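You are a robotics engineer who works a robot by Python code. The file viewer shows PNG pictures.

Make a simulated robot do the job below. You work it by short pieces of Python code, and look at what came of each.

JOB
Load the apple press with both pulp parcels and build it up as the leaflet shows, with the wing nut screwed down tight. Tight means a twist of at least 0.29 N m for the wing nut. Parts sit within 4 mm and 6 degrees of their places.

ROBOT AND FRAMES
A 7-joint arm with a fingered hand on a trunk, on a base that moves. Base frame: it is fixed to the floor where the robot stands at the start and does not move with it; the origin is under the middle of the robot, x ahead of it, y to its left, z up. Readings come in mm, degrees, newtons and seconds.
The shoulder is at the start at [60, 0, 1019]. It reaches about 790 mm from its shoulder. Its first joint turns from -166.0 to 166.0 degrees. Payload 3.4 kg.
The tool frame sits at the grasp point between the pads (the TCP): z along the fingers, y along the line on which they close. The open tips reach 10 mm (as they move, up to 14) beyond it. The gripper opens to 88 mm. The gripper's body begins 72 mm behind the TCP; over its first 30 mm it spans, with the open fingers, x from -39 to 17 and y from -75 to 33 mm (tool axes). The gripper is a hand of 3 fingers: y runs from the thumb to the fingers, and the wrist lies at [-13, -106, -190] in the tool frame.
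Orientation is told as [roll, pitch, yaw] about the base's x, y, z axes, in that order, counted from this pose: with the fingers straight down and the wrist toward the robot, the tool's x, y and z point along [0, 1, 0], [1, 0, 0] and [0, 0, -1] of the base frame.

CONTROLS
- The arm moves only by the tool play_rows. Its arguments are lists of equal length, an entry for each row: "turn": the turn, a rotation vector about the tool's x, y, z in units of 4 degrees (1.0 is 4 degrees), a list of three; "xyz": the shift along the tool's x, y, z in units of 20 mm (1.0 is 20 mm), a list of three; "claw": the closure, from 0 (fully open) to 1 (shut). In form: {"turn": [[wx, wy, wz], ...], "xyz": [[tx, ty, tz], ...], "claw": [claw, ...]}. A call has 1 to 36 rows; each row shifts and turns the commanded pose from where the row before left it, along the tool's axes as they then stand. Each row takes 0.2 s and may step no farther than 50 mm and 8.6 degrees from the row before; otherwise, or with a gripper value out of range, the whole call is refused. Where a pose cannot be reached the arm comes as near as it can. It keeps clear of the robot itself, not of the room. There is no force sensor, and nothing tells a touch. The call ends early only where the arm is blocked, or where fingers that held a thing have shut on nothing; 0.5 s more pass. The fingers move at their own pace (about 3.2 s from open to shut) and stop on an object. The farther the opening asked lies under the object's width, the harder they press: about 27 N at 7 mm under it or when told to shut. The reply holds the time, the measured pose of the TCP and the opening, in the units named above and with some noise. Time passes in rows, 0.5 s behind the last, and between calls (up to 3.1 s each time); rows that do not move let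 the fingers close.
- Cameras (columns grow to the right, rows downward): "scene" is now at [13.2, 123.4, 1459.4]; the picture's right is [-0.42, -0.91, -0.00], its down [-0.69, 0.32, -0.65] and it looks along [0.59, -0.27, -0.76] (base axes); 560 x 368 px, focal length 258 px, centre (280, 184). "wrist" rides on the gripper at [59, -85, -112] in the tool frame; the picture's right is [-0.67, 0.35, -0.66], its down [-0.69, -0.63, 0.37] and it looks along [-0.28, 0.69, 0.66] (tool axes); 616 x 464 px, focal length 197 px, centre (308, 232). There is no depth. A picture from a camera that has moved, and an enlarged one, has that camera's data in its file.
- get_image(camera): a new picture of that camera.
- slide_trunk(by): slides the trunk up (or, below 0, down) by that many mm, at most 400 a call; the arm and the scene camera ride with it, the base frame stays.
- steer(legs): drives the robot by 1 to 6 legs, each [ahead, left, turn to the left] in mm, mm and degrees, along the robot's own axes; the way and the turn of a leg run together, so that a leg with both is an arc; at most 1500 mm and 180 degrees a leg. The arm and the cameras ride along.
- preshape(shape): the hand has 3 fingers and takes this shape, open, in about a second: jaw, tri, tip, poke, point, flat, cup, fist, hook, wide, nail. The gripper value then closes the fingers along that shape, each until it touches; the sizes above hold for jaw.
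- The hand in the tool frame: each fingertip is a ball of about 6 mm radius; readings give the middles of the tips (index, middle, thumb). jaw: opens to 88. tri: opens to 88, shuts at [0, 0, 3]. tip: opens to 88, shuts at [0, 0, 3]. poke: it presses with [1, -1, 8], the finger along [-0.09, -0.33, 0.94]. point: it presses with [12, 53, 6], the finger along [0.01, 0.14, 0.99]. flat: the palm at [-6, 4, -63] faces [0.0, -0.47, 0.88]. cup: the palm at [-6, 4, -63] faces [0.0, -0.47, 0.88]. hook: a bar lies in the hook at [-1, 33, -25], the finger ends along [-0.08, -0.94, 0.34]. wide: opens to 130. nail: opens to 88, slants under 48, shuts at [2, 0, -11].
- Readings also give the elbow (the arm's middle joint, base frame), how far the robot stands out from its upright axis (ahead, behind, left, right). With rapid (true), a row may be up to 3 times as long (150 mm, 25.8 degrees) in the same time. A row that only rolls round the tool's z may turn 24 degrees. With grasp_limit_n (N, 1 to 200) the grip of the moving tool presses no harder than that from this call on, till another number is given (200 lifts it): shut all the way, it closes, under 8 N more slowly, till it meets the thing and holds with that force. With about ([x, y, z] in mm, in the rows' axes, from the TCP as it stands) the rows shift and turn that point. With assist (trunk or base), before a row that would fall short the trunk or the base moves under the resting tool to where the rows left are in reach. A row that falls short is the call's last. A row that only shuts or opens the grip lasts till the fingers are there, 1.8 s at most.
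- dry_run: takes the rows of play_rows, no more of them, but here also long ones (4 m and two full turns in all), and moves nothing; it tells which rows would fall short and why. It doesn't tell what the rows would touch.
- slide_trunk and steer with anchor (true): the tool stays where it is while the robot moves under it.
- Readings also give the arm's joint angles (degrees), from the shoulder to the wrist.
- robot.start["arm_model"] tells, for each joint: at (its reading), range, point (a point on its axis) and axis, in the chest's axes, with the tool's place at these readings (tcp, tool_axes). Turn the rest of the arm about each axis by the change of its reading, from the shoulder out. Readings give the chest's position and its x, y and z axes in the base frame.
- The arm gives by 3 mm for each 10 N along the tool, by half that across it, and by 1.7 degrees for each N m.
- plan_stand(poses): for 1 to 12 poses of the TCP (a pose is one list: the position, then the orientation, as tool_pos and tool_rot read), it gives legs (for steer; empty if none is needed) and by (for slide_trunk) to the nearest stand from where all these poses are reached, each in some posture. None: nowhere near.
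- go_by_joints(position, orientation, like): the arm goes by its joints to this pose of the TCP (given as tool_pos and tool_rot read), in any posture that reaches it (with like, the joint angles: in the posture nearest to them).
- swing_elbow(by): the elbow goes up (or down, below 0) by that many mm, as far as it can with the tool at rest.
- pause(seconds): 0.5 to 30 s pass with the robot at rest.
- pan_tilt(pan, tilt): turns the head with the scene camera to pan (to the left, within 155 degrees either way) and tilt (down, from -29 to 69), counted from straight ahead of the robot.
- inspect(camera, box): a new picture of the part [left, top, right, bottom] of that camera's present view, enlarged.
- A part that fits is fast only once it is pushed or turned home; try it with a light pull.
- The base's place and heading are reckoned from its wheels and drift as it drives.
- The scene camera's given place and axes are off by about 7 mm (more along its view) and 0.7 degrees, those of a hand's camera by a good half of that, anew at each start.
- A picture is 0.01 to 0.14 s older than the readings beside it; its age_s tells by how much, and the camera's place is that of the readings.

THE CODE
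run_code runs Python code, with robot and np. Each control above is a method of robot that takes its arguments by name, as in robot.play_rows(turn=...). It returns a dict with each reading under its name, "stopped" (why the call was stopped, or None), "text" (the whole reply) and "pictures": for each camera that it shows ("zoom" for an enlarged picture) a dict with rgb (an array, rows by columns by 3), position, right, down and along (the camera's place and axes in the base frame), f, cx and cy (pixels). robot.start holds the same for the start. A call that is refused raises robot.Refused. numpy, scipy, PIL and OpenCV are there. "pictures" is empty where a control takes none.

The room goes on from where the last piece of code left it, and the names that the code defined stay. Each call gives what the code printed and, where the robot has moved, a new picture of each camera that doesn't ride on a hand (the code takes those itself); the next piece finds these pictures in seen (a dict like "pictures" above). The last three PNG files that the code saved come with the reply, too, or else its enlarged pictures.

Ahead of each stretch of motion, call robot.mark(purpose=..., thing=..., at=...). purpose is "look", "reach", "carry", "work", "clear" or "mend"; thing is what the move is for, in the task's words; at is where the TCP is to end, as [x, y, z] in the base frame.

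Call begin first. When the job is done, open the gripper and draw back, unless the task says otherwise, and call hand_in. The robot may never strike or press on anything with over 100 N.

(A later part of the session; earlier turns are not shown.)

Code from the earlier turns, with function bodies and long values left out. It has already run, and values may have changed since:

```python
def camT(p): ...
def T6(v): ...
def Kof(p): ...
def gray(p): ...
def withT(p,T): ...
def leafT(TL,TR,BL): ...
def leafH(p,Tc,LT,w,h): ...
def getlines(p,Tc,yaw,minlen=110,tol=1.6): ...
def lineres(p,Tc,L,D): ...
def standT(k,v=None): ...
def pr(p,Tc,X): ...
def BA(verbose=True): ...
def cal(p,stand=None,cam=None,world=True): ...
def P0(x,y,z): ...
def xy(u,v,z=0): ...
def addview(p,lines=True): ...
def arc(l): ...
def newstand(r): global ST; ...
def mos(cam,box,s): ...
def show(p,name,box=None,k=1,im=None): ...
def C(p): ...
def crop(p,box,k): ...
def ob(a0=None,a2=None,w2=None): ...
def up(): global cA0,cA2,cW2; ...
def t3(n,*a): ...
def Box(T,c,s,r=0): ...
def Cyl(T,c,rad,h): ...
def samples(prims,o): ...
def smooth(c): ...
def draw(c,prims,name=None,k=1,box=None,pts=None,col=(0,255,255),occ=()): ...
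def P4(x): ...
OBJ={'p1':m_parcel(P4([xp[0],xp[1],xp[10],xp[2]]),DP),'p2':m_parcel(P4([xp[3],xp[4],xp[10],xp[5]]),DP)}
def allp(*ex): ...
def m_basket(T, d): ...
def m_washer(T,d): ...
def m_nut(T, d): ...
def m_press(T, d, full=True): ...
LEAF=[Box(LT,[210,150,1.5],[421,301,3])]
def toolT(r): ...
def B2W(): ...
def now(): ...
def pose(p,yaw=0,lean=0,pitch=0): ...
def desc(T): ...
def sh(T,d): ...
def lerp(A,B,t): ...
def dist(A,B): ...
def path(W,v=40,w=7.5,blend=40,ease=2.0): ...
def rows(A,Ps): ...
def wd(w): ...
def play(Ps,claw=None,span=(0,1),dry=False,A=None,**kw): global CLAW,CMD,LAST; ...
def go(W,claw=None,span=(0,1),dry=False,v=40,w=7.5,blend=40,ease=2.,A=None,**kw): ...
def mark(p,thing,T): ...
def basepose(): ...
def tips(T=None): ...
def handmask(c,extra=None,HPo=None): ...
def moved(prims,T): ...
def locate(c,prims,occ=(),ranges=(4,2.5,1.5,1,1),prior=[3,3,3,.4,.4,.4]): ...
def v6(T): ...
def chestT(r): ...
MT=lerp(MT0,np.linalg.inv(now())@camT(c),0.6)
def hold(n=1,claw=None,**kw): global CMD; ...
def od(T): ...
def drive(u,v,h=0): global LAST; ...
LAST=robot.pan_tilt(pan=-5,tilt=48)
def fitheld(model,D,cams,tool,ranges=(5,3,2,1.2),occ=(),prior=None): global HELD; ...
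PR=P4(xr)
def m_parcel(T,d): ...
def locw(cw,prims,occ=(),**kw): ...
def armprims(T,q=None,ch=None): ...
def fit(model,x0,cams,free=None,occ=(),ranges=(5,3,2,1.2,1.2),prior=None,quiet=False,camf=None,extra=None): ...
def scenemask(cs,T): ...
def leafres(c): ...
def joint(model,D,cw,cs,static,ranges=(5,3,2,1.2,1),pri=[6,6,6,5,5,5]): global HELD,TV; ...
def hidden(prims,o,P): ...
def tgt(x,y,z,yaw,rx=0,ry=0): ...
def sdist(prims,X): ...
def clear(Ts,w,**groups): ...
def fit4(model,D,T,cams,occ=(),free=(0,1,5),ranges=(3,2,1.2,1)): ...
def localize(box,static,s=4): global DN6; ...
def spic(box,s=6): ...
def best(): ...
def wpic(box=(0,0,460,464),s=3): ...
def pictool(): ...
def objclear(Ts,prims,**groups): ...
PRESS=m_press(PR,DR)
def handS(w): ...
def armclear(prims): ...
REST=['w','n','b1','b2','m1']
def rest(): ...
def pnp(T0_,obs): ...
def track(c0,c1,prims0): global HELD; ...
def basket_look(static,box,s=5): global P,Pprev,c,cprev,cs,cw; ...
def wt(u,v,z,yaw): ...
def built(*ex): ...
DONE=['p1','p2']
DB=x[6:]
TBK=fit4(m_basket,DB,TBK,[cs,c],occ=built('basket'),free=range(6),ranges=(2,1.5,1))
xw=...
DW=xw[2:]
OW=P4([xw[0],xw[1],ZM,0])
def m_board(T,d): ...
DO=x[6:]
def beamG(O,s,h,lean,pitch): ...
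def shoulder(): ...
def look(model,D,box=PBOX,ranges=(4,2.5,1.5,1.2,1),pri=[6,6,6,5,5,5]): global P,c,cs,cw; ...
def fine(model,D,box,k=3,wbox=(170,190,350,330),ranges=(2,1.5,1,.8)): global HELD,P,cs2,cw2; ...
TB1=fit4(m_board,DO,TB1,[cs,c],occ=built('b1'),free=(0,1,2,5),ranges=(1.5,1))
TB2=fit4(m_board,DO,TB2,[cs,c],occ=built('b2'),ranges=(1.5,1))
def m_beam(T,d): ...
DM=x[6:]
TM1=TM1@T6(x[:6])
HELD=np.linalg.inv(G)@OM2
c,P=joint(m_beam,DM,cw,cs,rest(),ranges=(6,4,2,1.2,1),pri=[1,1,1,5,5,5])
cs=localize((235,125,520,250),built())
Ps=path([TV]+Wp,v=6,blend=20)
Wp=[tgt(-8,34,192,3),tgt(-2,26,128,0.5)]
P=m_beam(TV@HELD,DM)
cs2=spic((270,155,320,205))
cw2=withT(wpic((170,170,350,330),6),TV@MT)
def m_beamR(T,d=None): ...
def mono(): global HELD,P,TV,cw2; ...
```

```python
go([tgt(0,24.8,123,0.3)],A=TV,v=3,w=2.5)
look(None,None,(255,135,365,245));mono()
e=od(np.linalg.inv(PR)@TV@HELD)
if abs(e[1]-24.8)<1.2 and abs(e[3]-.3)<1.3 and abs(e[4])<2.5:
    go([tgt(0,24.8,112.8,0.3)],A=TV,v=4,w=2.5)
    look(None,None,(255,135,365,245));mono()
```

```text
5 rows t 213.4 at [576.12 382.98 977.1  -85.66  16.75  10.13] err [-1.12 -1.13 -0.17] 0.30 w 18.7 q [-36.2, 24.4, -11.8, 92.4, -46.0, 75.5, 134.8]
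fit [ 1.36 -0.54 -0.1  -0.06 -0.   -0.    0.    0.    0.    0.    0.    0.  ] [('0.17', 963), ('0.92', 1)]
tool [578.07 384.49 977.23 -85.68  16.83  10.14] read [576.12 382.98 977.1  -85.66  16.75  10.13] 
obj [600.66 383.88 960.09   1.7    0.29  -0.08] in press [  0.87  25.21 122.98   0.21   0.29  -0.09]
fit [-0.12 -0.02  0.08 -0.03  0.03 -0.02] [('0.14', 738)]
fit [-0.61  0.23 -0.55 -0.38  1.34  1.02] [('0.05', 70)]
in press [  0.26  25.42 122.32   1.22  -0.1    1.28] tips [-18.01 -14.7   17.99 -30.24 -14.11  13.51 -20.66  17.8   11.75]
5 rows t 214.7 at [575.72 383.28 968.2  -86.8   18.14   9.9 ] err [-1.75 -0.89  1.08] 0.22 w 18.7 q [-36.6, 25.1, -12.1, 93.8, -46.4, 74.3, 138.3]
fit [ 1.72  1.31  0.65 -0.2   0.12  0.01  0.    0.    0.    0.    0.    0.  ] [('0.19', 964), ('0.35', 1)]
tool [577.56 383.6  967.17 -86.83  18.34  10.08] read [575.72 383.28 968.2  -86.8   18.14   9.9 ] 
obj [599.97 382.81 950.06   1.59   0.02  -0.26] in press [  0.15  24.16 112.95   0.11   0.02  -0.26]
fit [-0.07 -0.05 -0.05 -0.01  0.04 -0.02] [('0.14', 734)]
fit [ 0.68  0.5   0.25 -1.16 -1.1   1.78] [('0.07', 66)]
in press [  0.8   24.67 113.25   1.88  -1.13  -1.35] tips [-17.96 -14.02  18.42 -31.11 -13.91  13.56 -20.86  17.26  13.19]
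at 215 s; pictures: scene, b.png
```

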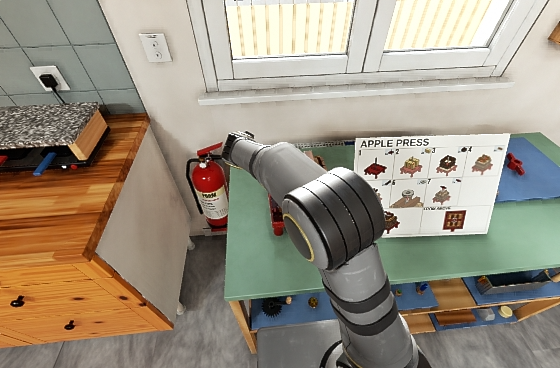

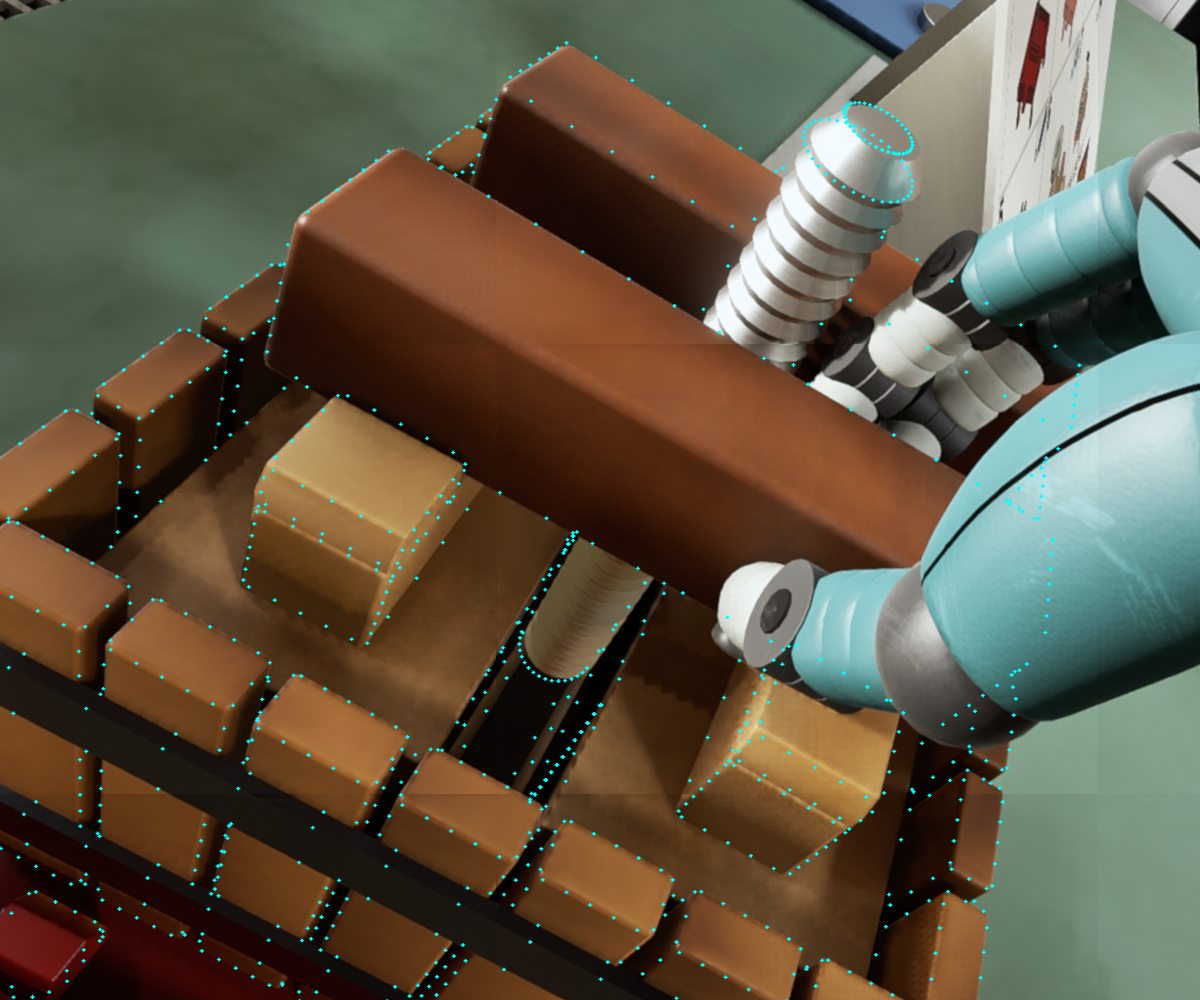

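```python
T1=tgt(0.6,24.7,112.6,1.2,-.6,-.8);Tend=pose([535,340,1100],15,0,0)
mark('clear','second beam',Tend)
play([T1,T1],[1,wd(30)],A=TV)
Wp=[sh(T1,[-3,0.5,30]),sh(T1,[-10,2,75]),Tend]
TM2=PR@T6([0.5,24.7,112.4,0,0,1]);OBJ['m2']=m_beam(TM2,DM);DONE.append('m2')
clear(path([T1]+Wp,v=5,blend=[10,25]),31,press=PRESS,leaf=LEAF,m1=OBJ['m1'],m2=OBJ['m2'])
go(Wp,A=T1,v=[14,30,36],w=8.3,blend=[10,25],claw=wd(74),span=(.4,1))
look(None,None,(255,135,365,245))
def remeasure():
    global TM1,TM2,TB1,TB2,TBK
    TM2=fit4(m_beam,DM,TM2,[cs,c],occ=built('m2'),free=(0,1,2,5),ranges=(2,1.5,1));OBJ['m2']=m_beam(TM2,DM)
    TM1=fit4(m_beam,DM,TM1,[cs,c],occ=built('m1'),free=(0,1,2,5),ranges=(2,1.5,1));OBJ['m1']=m_beam(TM1,DM)
    TB1=fit4(m_board,DO,TB1,[cs,c],occ=built('b1'),free=(0,1,2,5),ranges=(1.5,1));OBJ['b1']=m_board(TB1,DO)
    TB2=fit4(m_board,DO,TB2,[cs,c],occ=built('b2'),free=(0,1,2,5),ranges=(1.5,1));OBJ['b2']=m_board(TB2,DO)
    TBK=fit4(m_basket,DB,TBK,[cs,c],occ=built('basket'),free=(0,1,2,5),ranges=(1.5,1));OBJ['basket']=m_basket(TBK,DB)
remeasure()
draw(cs,OBJ['m1']+OBJ['m2'],'a.png',k=2.2,box=(100,60,560,480),occ=built('m1','m2'))
```

```text
2 rows t 215.9 at [575.25 383.46 967.9  -87.38  17.87   9.46] err [-2.25 -0.3   1.09] 0.34 w 28.2 q [-36.3, 25.3, -12.0, 93.3, -45.6, 74.7, 137.8]
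  clear press 3.2 row 0 (4.5, 21.5, 3.5)
  clear leaf 127.5 row 0 (-12, np.float64(38.172413793103445), -27)
  clear m1 1.4 row 0 (-11, np.float64(30.620689655172413), np.float64(-6.517241379310345))
  clear m2 2.2 row 2 (-9.5, 21.5, 3.5)
18 rows t 220.1 at [ 534.45  338.4  1100.9    15.49   -0.2     0.1 ] err [-0.55 -1.6   0.9 ] 0.54 w 77.0 q [-48.0, -10.1, -46.4, 101.2, 2.7, 49.9, -17.1]
leaflet pts 80 0.14
fit [-1.67 -0.37  0.13 -0.05 -0.09 -0.02  0.    0.    0.    0.    0.    0.  ] [('0.31', 1645), ('0.28', 1817)]
tool [ 534.1   338.58 1101.09   15.47   -0.26    0.09] read [ 534.45  338.4  1100.9    15.49   -0.2     0.1 ] 
obj [ 527.3   353.77 1077.85  106.7   -18.93    3.73] in press [-73.24  -2.99 240.74 105.14 -18.83   4.24]
fit [-0.73  1.19 -0.27  0.    0.    0.75] [('0.15', 75), ('0.15', 62)]
[599.53 384.52 949.23   3.23   0.     0.  ] in press [ -0.25  25.88 112.13   1.75   0.     0.  ]
fit [-0.18 -0.74  0.05  0.    0.    2.54] [('0.16', 61), ('0.18', 60)]
[600.66 333.91 949.53   2.49   0.42   0.18] in press [ -0.42 -24.74 112.42   1.01   0.42   0.17]
fit [ 0.75 -0.02  0.06  0.    0.    0.04] [('0.28', 143), ('0.30', 125)]
[636.9  360.98 914.01  93.13   0.     0.  ] in press [36.51  1.38 76.91 91.64  0.    0.  ]
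fit [-0.05 -0.2  -0.59  0.    0.   -0.1 ] [('0.21', 171), ('0.19', 142)]
[562.62 357.86 913.79  90.85  -0.22  -0.24] in press [-37.83   0.18  76.69  89.37  -0.23  -0.23]
fit [ 0.27  0.04 -0.01  0.    0.    0.17] [('0.18', 999), ('0.21', 933)]
[600.65 358.35 838.53   1.63  -0.05   0.07] in press [ 0.2  -0.31  1.42  0.15 -0.05  0.08]
at 220 s; pictures: scene, a.png
```

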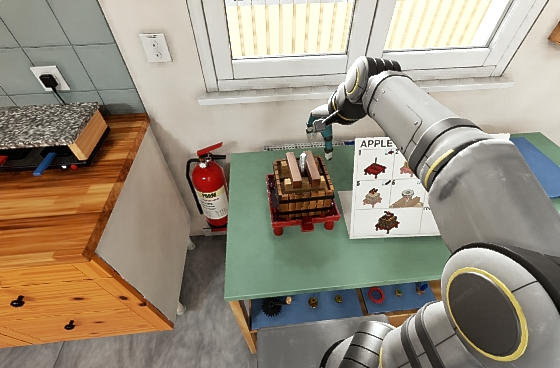

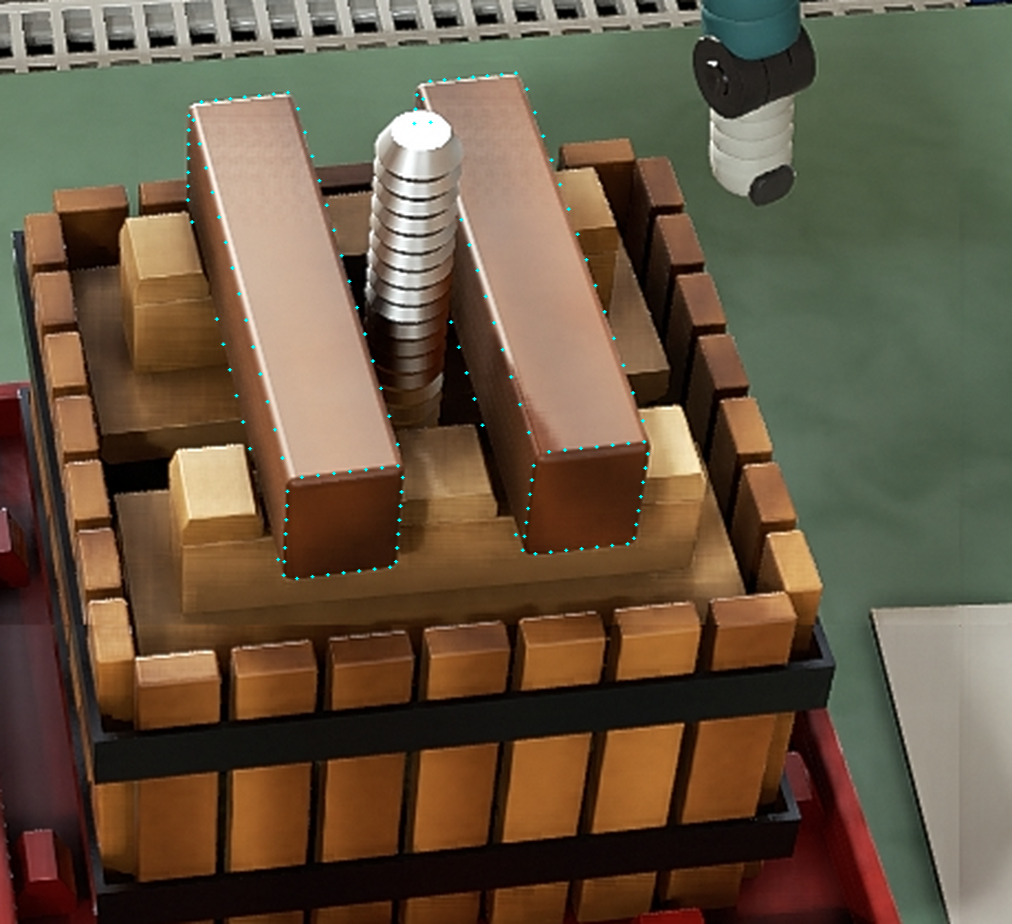

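```python
G=pose([xw[0],xw[1],800.3],30,0,0)@T6([1.6,-.6,0,0,0,0]);HELD=np.linalg.inv(G)@OW
mark('reach','washer',G)
drive(62,-350,-0.2)
cs=localize((40,130,440,290),rest());A=best()
Wp=[sh(G,[-15,-12,130]),sh(G,[0,0,32])]
clear(path([A]+Wp+[G],v=5),77,parts=rest(),leaf=LEAF)
if 'every row' in go(Wp+[G],A=A,dry=True)['text']:
    go(Wp,A=A,v=[42,28],blend=50);armclear(LEAF)
    cw=wpic();cs=spic((255,140,405,240),6);c,_=joint(None,None,cw,cs,rest());draw(c,rest(),'a.png',k=1,box=(400,400,1300,1200),pts=tips(TV));draw(cs,rest(),'b.png',k=1.5,pts=tips(TV));print(LAST['fingertips'])
```

```text
leg [   1.47 -673.82   -0.19] None t 223.6 [  56.19 -344.06   -0.51] [537.0, 273.0, 276.0, 273.0] w 77.0
leaflet pts 157 0.05
fit [-0.12  0.35 -0.02 -0.   -0.1  -0.11 -0.    0.01 -0.01] [('0.41', 288)]
stand [-1.11 -2.88  0.05  0.   -0.02 -0.02 -0.   -0.    0.  ] [  55.87 -347.13   -0.46]
  clear parts 9.2 row 63 (4.5, 44.5, 3.5)
  clear leaf 76.2 row 64 (62, -93, -120)
10 rows: every row is in reach
fingertips at the last pose, as now bent (base frame): [[531.0, -427.0, 797.0], [534.0, -440.0, 797.0], [448.0, -452.0, 798.0]]
10 rows t 226.9 at [ 594.76 -295.29  833.7    29.84   -0.1    -0.1 ] err [-0.74  1.06  1.4 ] 0.21 w 77.0 q [-27.4, 33.8, -33.1, 108.2, 82.4, 32.9, -95.6]
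  forearm clear 120 elbow [ 276.34 -289.04 1219.3 ]
fit [-0.14 -0.7  -0.22 -0.    0.04  0.13  0.    0.    0.    0.    0.    0.  ] [('0.18', 271), ('0.18', 11)]
tool [ 596.1  -295.32  832.28   29.59   -0.12   -0.13] read [ 594.76 -295.29  833.7    29.84   -0.1    -0.1 ] 
obj [ 597.4  -296.45  821.98   -0.41   -0.17    0.05] in press [ -19.99 -654.81  -15.12   -1.89   -0.17    0.06]
[[4.8, 43.5, 3.6], [-9.2, 43.8, 4.3], [0.3, -43.8, 3.0]]
at 227 s; pictures: scene, a.png, b.png
```

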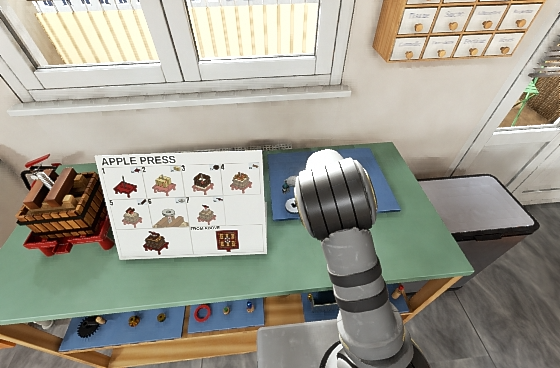

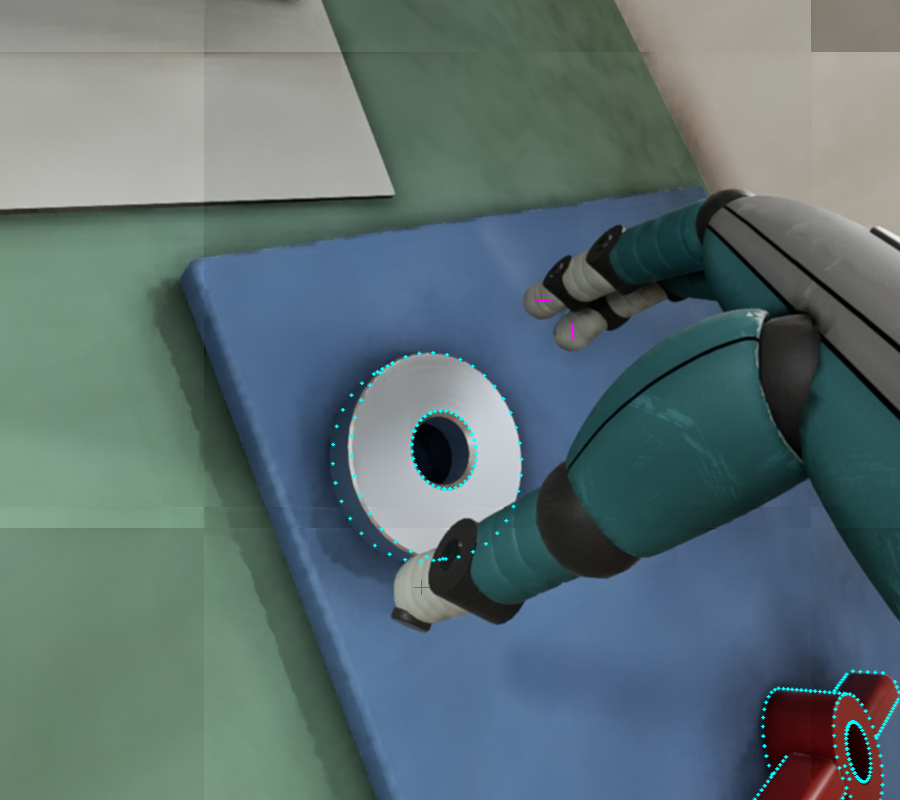

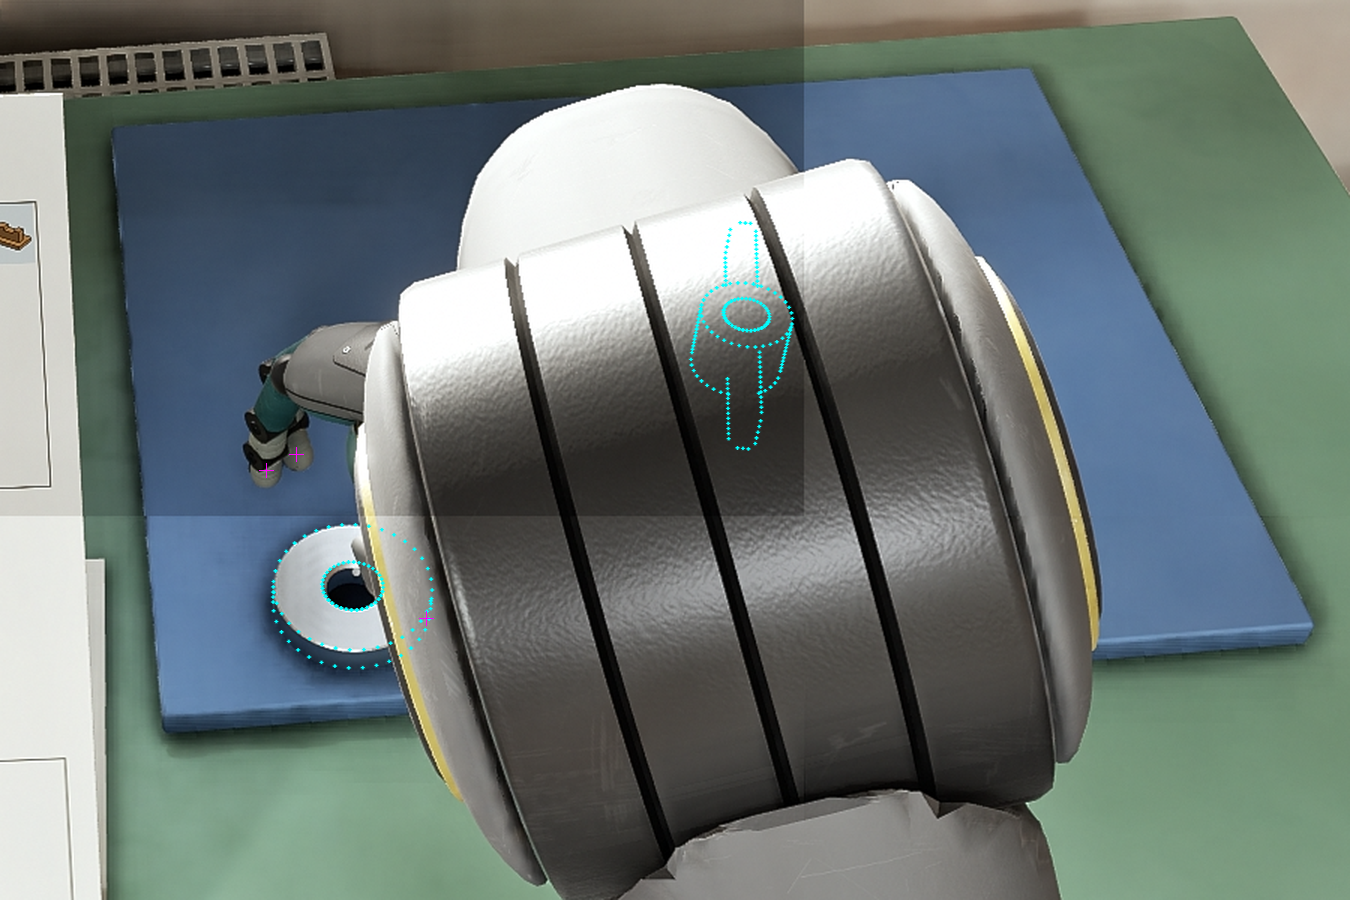

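```python
go([G],A=TV,v=11,claw=wd(72))
play([G],[1],A=G,grasp_limit_n=15);print(LAST['fingertips'])
if 44<LAST['gripper_width']<64:
    REST.remove('w')
    mark('carry','washer',tgt(0,0,140,0))
    go([sh(G,[0,0,22])],A=G,v=8)
cw=wpic();cs=spic((255,140,405,240),4)
c,P=joint(m_washer,DW,cw,cs,rest(),ranges=(4,2,1.2,1),pri=[2,2,1,4,4,.01]);print(LAST['fingertips'],v6(HELD))
cw2=withT(wpic((230,200,380,350),6),TV@MT);draw(cw2,P,'a.png')
```

```text
5 rows t 228.4 at [ 595.77 -296.24  802.1    30.24   -0.2    -0.1 ] err [0.27 0.11 1.8 ] 0.33 w 72.0 q [-24.3, 38.0, -29.5, 108.0, 90.2, 32.1, -104.1]
1 rows t 230.1 at [ 595.64 -296.49  802.2    30.24   -0.1    -0.1 ] err [ 0.13 -0.14  1.9 ] 0.28 w 51.7 q [-24.2, 38.0, -29.5, 108.0, 90.1, 32.2, -104.1]
[[4.9, 28.8, 2.2], [-9.4, 29.3, 3.3], [-0.8, -34.3, 4.7]]
5 rows t 231.5 at [ 594.56 -296.39  822.8    30.34   -0.1    -0.2 ] err [-0.94 -0.04  0.5 ] 0.41 w 51.3 q [-25.7, 34.9, -31.2, 108.3, 84.5, 32.5, -98.7]
fit [ 0.92 -1.67  0.83 -0.05  0.07 -0.04 -0.32 -2.14 -0.37  0.57  0.09  0.  ] [('0.22', 267), ('0.19', 16)]
tool [ 594.25 -295.73  822.24   30.31   -0.09   -0.01] read [ 594.56 -296.39  822.8    30.34   -0.1    -0.2 ] 
obj [ 593.8  -298.22  812.31    0.3    -0.29    0.5 ] in press [ -23.64 -656.48  -24.8    -1.18   -0.28    0.51]
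[[4.9, 28.8, 2.2], [-8.8, 29.4, 3.6], [-0.8, -34.3, 4.7]] [  -1.91   -1.64    9.93  -89.82 -155.56   -0.7 ]
at 231 s; pictures: scene, a.png
```

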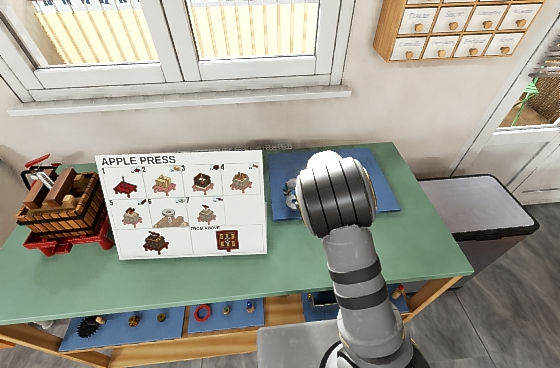

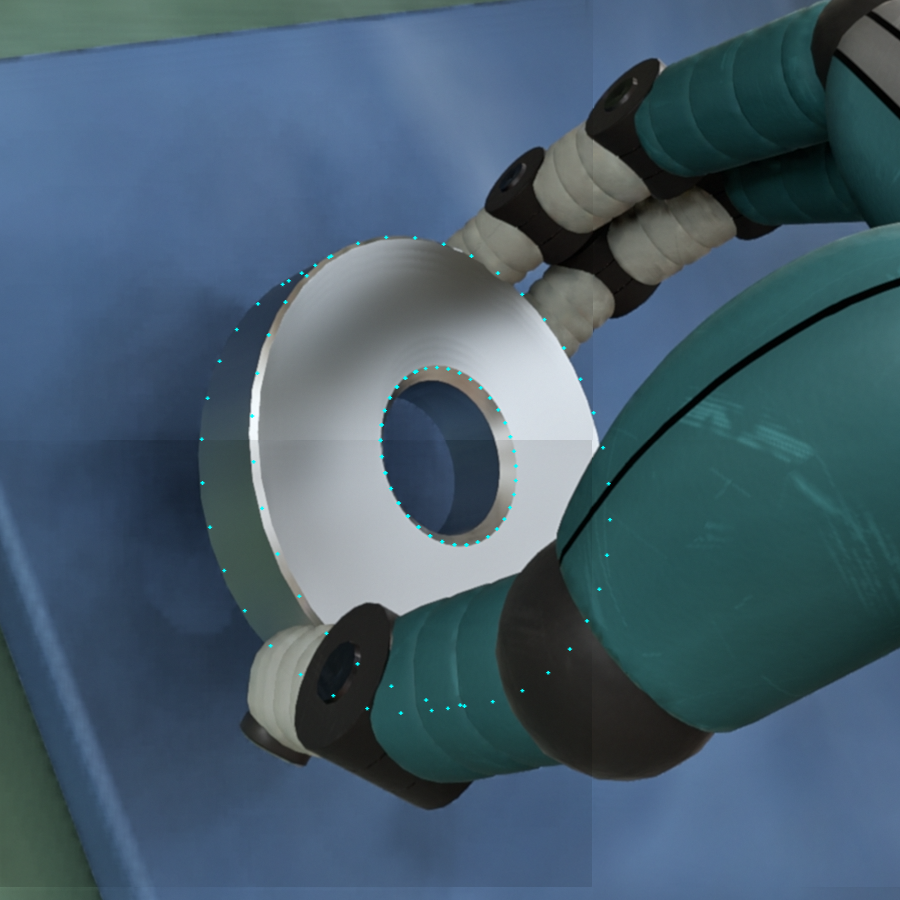

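```python
Wp=[sh(TV,[-10,-12,100]),pose([555,-335,1100],22,0,0)]
clear(path([TV]+Wp,v=5),58,leaf=LEAF)
go(Wp,A=TV,v=[30,38],blend=50,ease=2)
drive(60,320,-0.2)
cs=localize((235,125,520,250),built())
look(m_washer,DW,(245,95,365,245),pri=[2,2,2,4,4,.01]);print(v6(HELD))
draw(cs,P+built(),'b.png',k=1.3)
```

```text
clear leaf 80.0 row 24 (10, 22, -67)
11 rows t 234.3 at [ 555.26 -337.2  1100.5    22.14   -0.1     0.1 ] err [ 0.26 -2.2   0.5 ] 0.20 w 51.1 q [-46.4, -0.4, -52.0, 94.6, 20.2, 53.8, -35.6]
leg [ -0.24 664.79   0.26] None t 238.1 [ 60.09 322.2   -0.26] [555.0, 274.0, 273.0, 280.0] w 50.9
leaflet pts 50 0.07
fit [-1.06 -0.56  0.09 -0.   -0.1  -0.11  0.03 -0.02  0.02] [('0.35', 1942)]
stand [-4.3  -6.25  0.19  0.   -0.03 -0.03  0.04 -0.01  0.01] [ 57.59 315.04  -0.06]
leaflet pts 41 0.13
fit [-1.45  0.51  0.9  -0.09 -0.17 -0.07  0.77 -0.75 -0.94 -0.09  0.65  0.  ] [('0.22', 1569), ('0.22', 1956)]
tool [ 557.79  332.68 1100.97   22.41   -0.2     0.19] read [ 557.41  331.4  1101.1    22.54   -0.1     0.1 ] 
obj [ 556.02  330.81 1091.95   -7.58    0.39    0.48] in press [-45.13 -26.69 254.84  -9.06   0.4    0.47]
[  -1.02   -2.38    9.02  -89.56 -155.12   -0.08]
at 238 s; pictures: scene, b.png
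```

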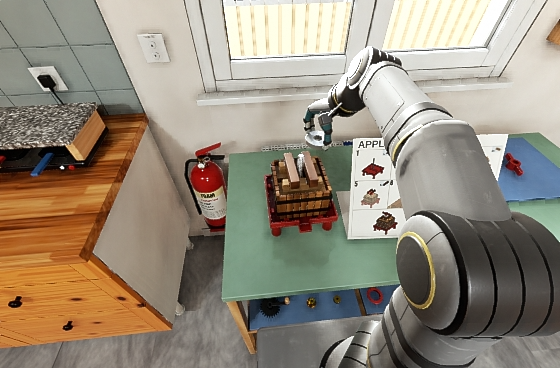

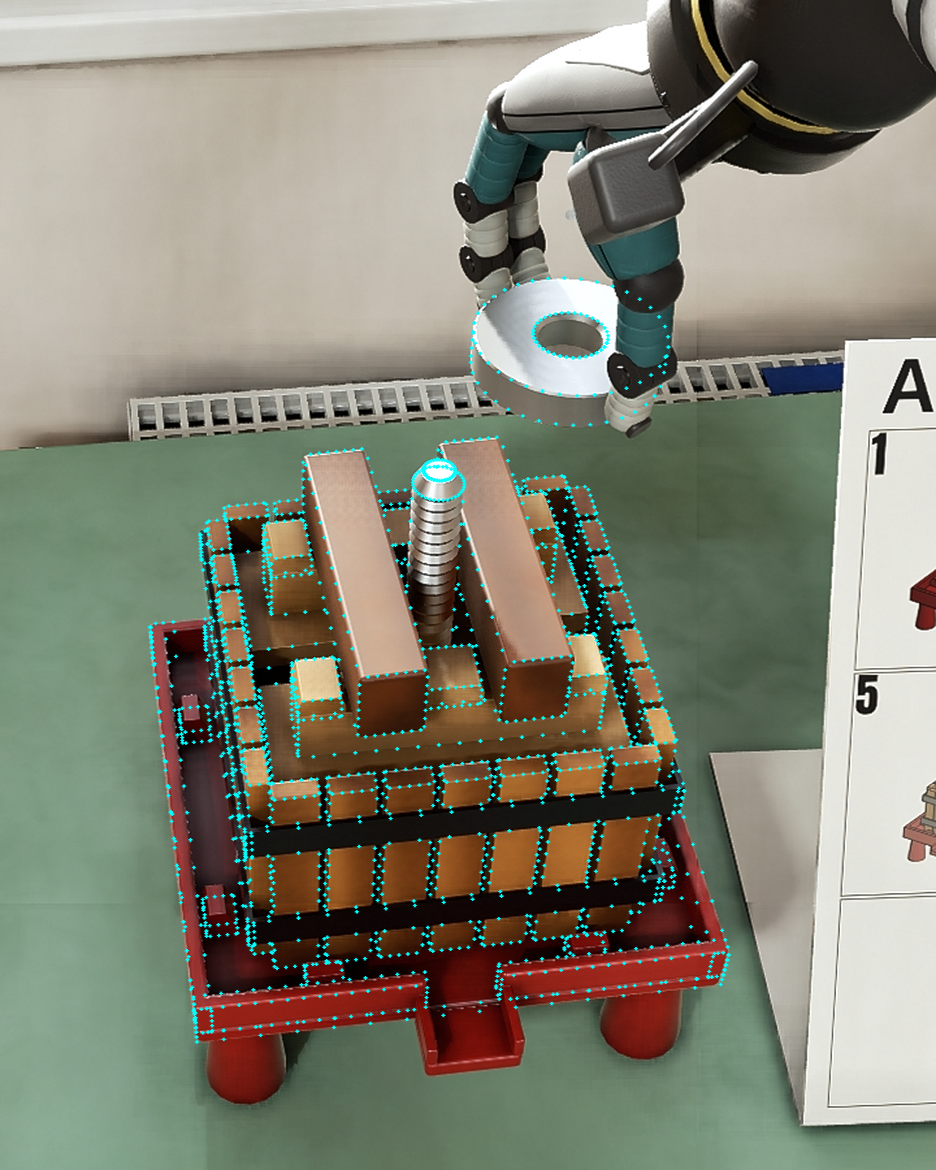

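```python
mark('carry','washer',tgt(0,0,141,-12))
go([tgt(-3,-2,220,-12),tgt(0,0,186,-12)],A=TV,v=[22,14],blend=20)
look(m_washer,DW,(250,125,365,245),pri=[1,1,1,2,2,.01]);print(v6(HELD))
cs2=spic((275,130,330,185));cw2=withT(wpic((220,200,380,360),6),TV@MT)
draw(cs2,P+PRESS[-2:],'a.png',k=3);draw(cw2,P+built(),'b.png')
```

```text
8 rows t 240.1 at [ 600.98  360.3  1031.9    19.84   -0.4     0.5 ] err [-1.25 -0.19 -0.23] 0.50 w 50.9 q [-42.2, 12.9, -48.4, 96.5, 34.0, 43.4, -41.0]
fit [-0.82  0.75 -0.76 -0.18 -0.16  0.06  0.03  0.01  0.01  0.39  0.49  0.  ] [('0.19', 1294), ('0.24', 1511)]
tool [ 601.51  360.75 1031.46   19.64   -0.59    0.74] read [ 600.98  360.3  1031.9    19.84   -0.4     0.5 ] 
obj [ 599.67  359.03 1022.42  -10.34    0.56    0.33] in press [ -0.77   0.39 185.31 -11.83   0.57   0.32]
[  -0.92   -2.43    9.02  -89.25 -154.58   -0.22]
at 240 s; pictures: scene, a.png, b.png
```

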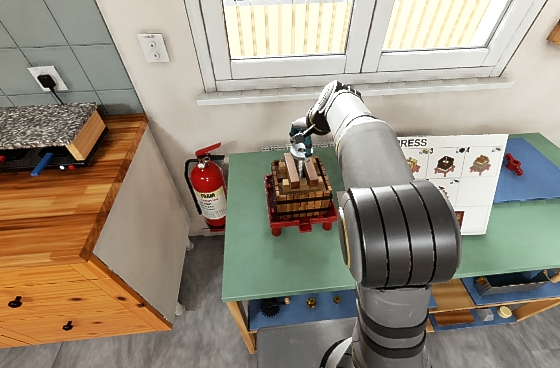

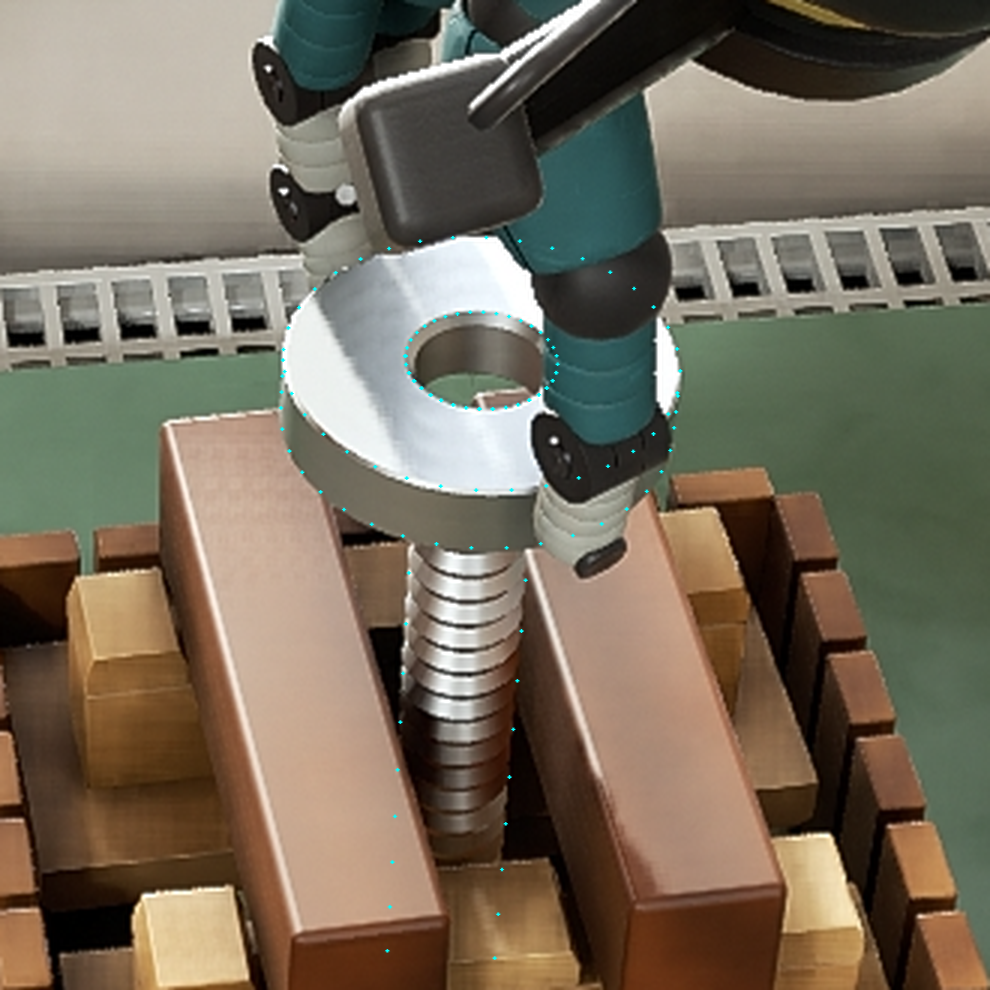

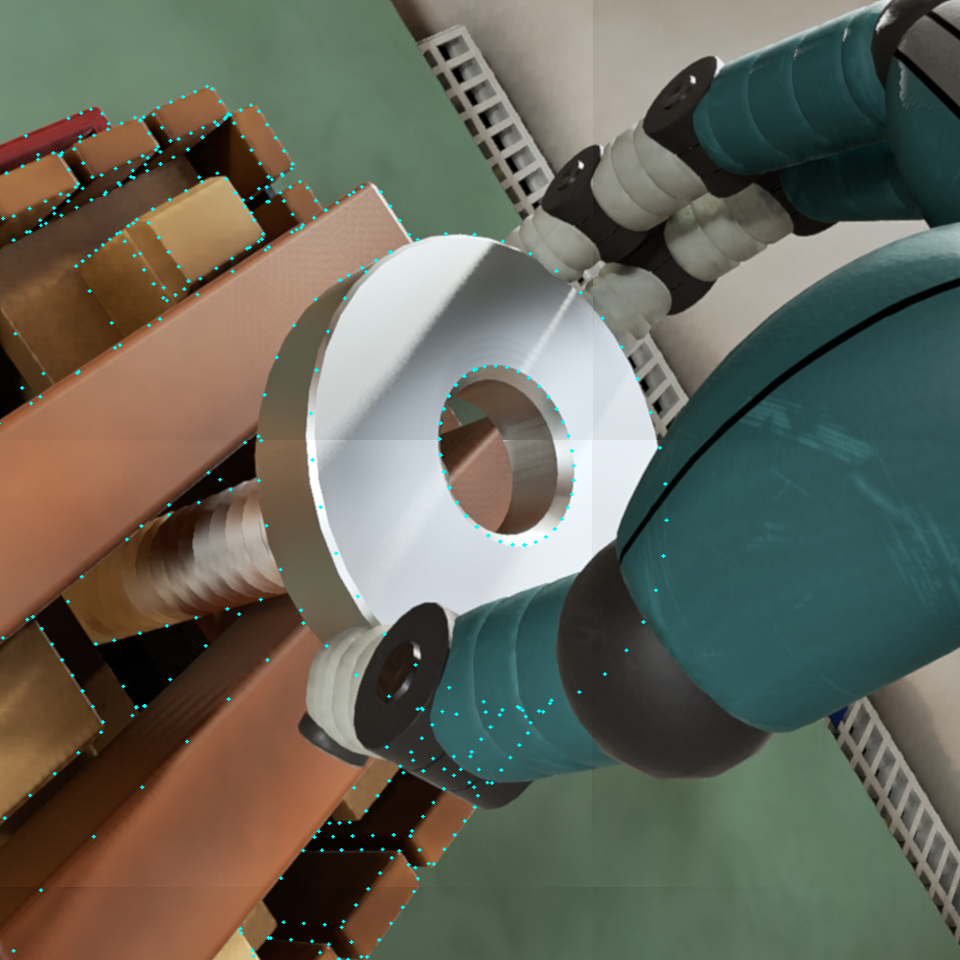

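```python
go([tgt(0,0,180,-19),tgt(0,0,166,-22)],A=TV,v=4,w=3.5,blend=2)
look(m_washer,DW,(250,125,365,245),pri=[1,1,1,2,2,.01]);print(v6(HELD))
cs2=spic((275,130,330,185));cw2=withT(wpic((220,200,380,360),6),TV@MT)
draw(cs2,P+PRESS[-2:],'a.png',k=2);draw(cw2,P+built(),'b.png',k=.8)
```

```text
8 rows t 242.1 at [ 602.36  358.83 1014.1     9.43   -1.3     0.4 ] err [-0.17 -1.3   1.96] 0.48 w 50.6 q [-49.1, 13.2, -52.1, 100.4, 25.2, 35.9, -24.7]
fit [-0.06  1.21 -0.68 -0.23 -0.07  0.1   0.14 -0.82  0.04 -0.64 -0.05  0.  ] [('0.20', 1300), ('0.24', 1294)]
tool [ 602.6   360.31 1013.07    9.34   -1.44    0.67] read [ 602.36  358.83 1014.1     9.43   -1.3     0.4 ] 
obj [ 599.76  358.81 1003.96  -20.64   -0.18   -0.47] in press [ -0.68   0.18 166.86 -22.12  -0.19  -0.47]
[  -0.78   -3.15    9.09  -89.44 -154.89    0.61]
at 242 s; pictures: scene, a.png, b.png
```

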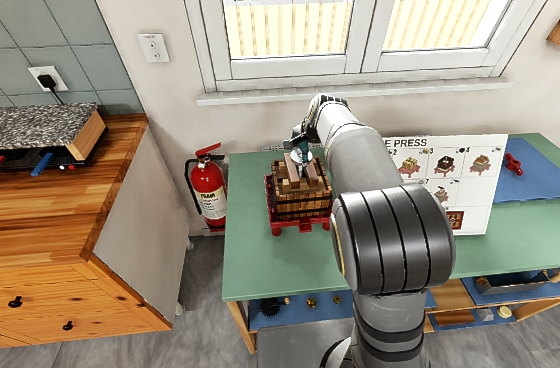

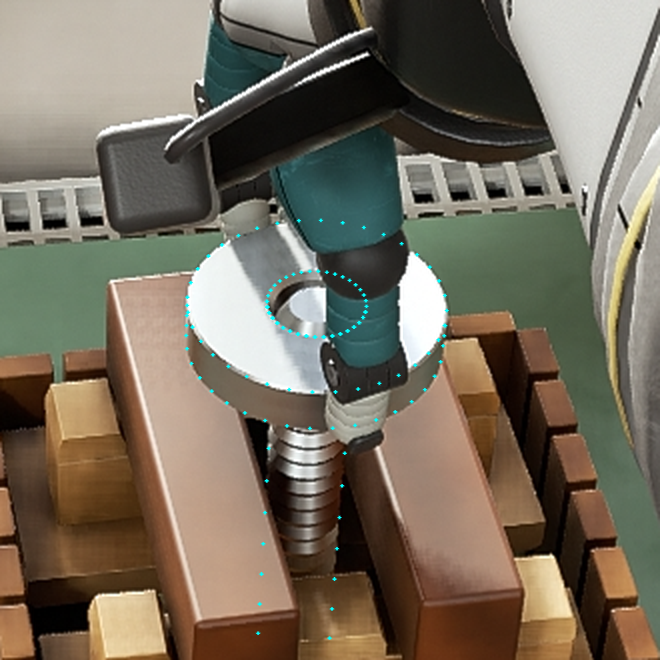

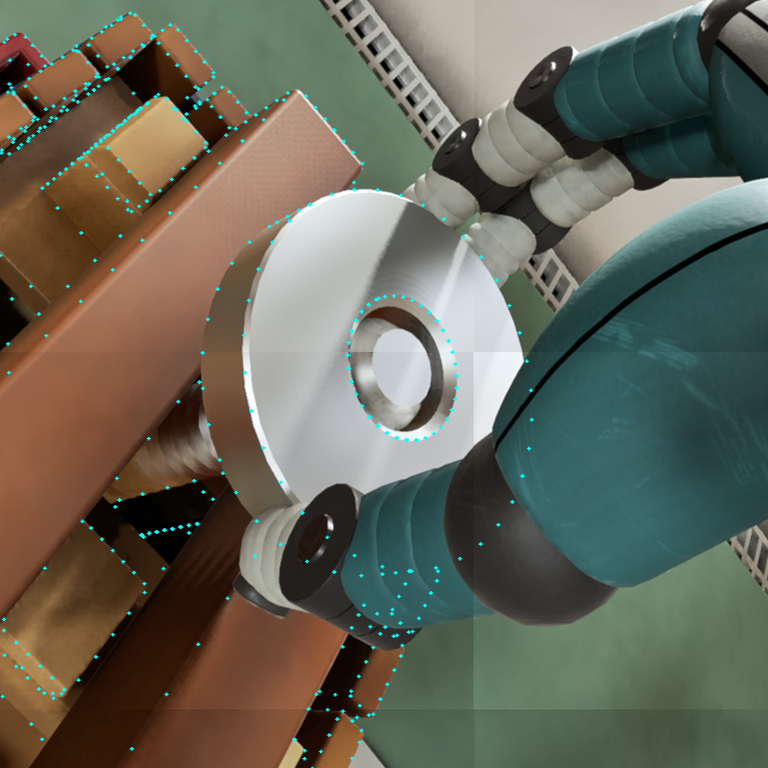

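```python
go([tgt(0,0,140.5,-22)],A=TV,v=7)
look(m_washer,DW,(250,125,365,245),pri=[1,1,1,2,2,.01]);print(v6(HELD))
cw2=withT(wpic((220,190,380,350),6),TV@MT);draw(cw2,P+built(),'b.png',k=.8)
```

```text
6 rows t 243.5 at [604.09 359.66 988.4    9.44  -1.2   -0.1 ] err [ 0.74 -0.46  1.71] 0.34 w 49.5 q [-46.2, 15.4, -49.4, 102.5, 29.2, 33.0, -28.1]
fit [-0.56  0.23 -0.77 -0.29 -0.1   0.06 -0.24 -0.63 -0.45 -0.39 -1.09 -0.  ] [('0.22', 1337), ('0.23', 1192)]
tool [603.56 360.6  988.19   9.3   -1.29   0.14] read [604.09 359.66 988.4    9.44  -1.2   -0.1 ] 
obj [600.13 358.63 979.56 -20.68  -1.13  -0.49] in press [ -0.31  -0.02 142.46 -22.16  -1.14  -0.46]
[  -1.2    -3.72    8.65  -90.01 -155.88    0.28]
at 243 s; pictures: scene, b.png
```

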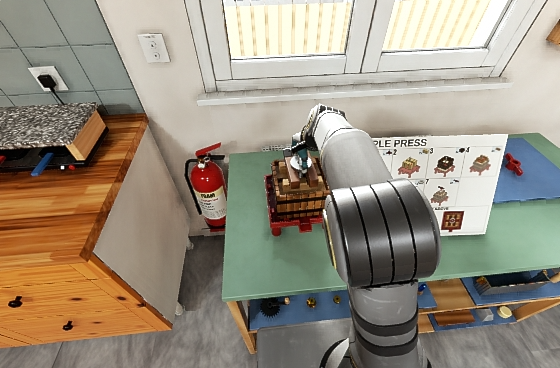

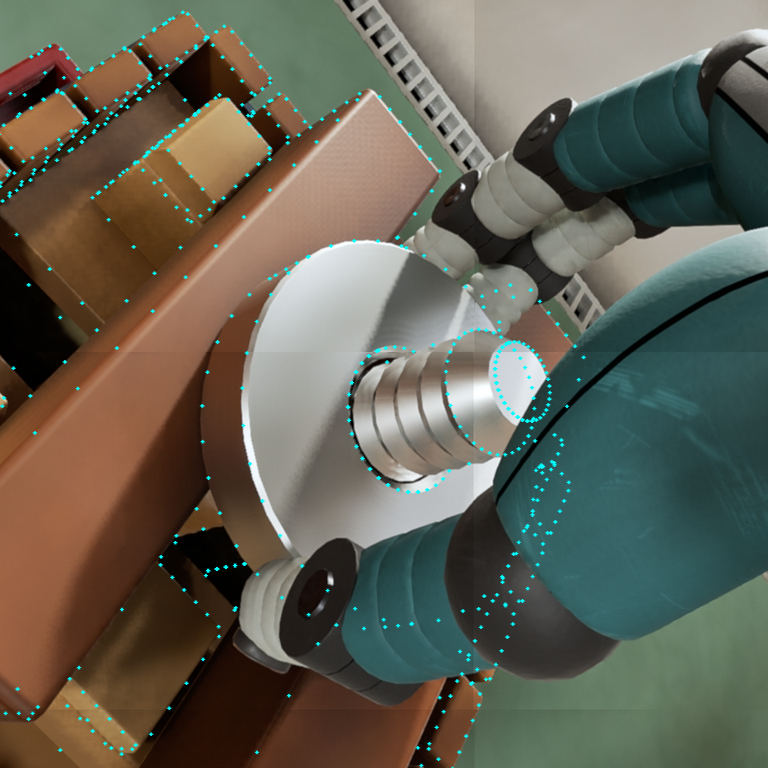

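```python
T1=sh(TV,[0,0,-1.2]);Tend=pose([555,345,1100],40,0,0)
mark('clear','washer',Tend)
play([T1,T1],[1,wd(72)],A=TV)
Wp=[sh(T1,[0,0,60]),Tend]
clear(path([T1]+Wp,v=5,blend=20),72,press=PRESS,leaf=LEAF,m=OBJ['m1']+OBJ['m2'])
go(Wp,A=T1,v=[20,30],blend=20,claw=wd(56),span=(.5,1))
TW=PR@T6([0,0,141,0,0,0]);OBJ['w']=m_washer(TW,DW);DONE.append('w')
look(None,None,(255,130,365,245))
TW=fit4(m_washer,DW,TW,[cs,c],occ=built('w'),free=(0,1,2,3,4),ranges=(2,1.5,1));OBJ['w']=m_washer(TW,DW);remeasure()
draw(cs,OBJ['w'],'a.png',k=2.2,box=(100,80,560,500),occ=built('w'))
```

```text
2 rows t 246.0 at [603.94 358.78 984.9    9.44  -1.2    0.  ] err [ 0.38 -1.82 -2.09] 0.21 w 70.0 q [-45.8, 15.6, -49.0, 103.0, 29.8, 32.2, -28.6]
  clear press 19.2 row 0 (-2, np.float64(-38.523809523809526), -27)
  clear leaf 115.8 row 0 (-12, -48, -113)
  clear m 2.6 row 0 (4.5, 42.0, 3.5)
9 rows t 248.5 at [ 554.63  344.97 1097.6    40.34    0.1    -0.1 ] err [-0.37 -0.03 -2.4 ] 0.37 w 56.2 q [-36.5, 6.2, -47.9, 90.0, 36.4, 64.9, -60.3]
fit [-0.96  0.61 -1.14 -0.03 -0.14 -0.    0.    0.    0.    0.    0.    0.  ] [('0.24', 1525), ('0.25', 1963)]
tool [ 554.88  344.95 1097.61   40.29    0.06    0.14] read [ 554.63  344.97 1097.6    40.34    0.1    -0.1 ] 
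obj [ 552.83  341.65 1088.95   10.3     0.31   -0.13] in press [-48.04 -15.77 251.85   8.82   0.31  -0.14]
fit [-0.11  0.24  0.92  0.14 -0.65  0.  ] [('0.17', 100), ('0.16', 94)]
[600.33 358.89 979.03   1.48   0.15  -0.64] in press [ -0.11   0.24 141.92  -0.     0.14  -0.65]
fit [-0.37  0.1   0.44  0.    0.    0.17] [('0.15', 69), ('0.15', 59)]
[599.16 384.6  949.68   3.4    0.     0.  ] in press [ -0.61  25.97 112.57   1.92   0.     0.  ]
fit [-1.92  0.11  2.01  0.    0.   -0.25] [('0.24', 59), ('0.20', 66)]
[598.75 333.92 951.54   2.24   0.42   0.18] in press [ -2.34 -24.68 114.44   0.76   0.42   0.17]
fit [ 0.2  -0.04  0.01  0.    0.   -0.03] [('0.27', 138), ('0.35', 55)]
[636.93 361.17 914.02  93.1    0.     0.  ] in press [36.54  1.57 76.92 91.62  0.    0.  ]
fit [-0.07  0.07  0.43  0.    0.    0.09] [('0.20', 173), ('0.20', 155)]
[562.55 357.79 914.22  90.94  -0.22  -0.24] in press [-37.9    0.11  77.12  89.46  -0.23  -0.23]
fit [-0.04 -0.07  0.15  0.    0.   -0.03] [('0.19', 1006), ('0.21', 769)]
[600.61 358.27 838.68   1.6   -0.05   0.07] in press [ 0.15 -0.39  1.57  0.12 -0.05  0.08]
at 248 s; pictures: scene, a.png
```

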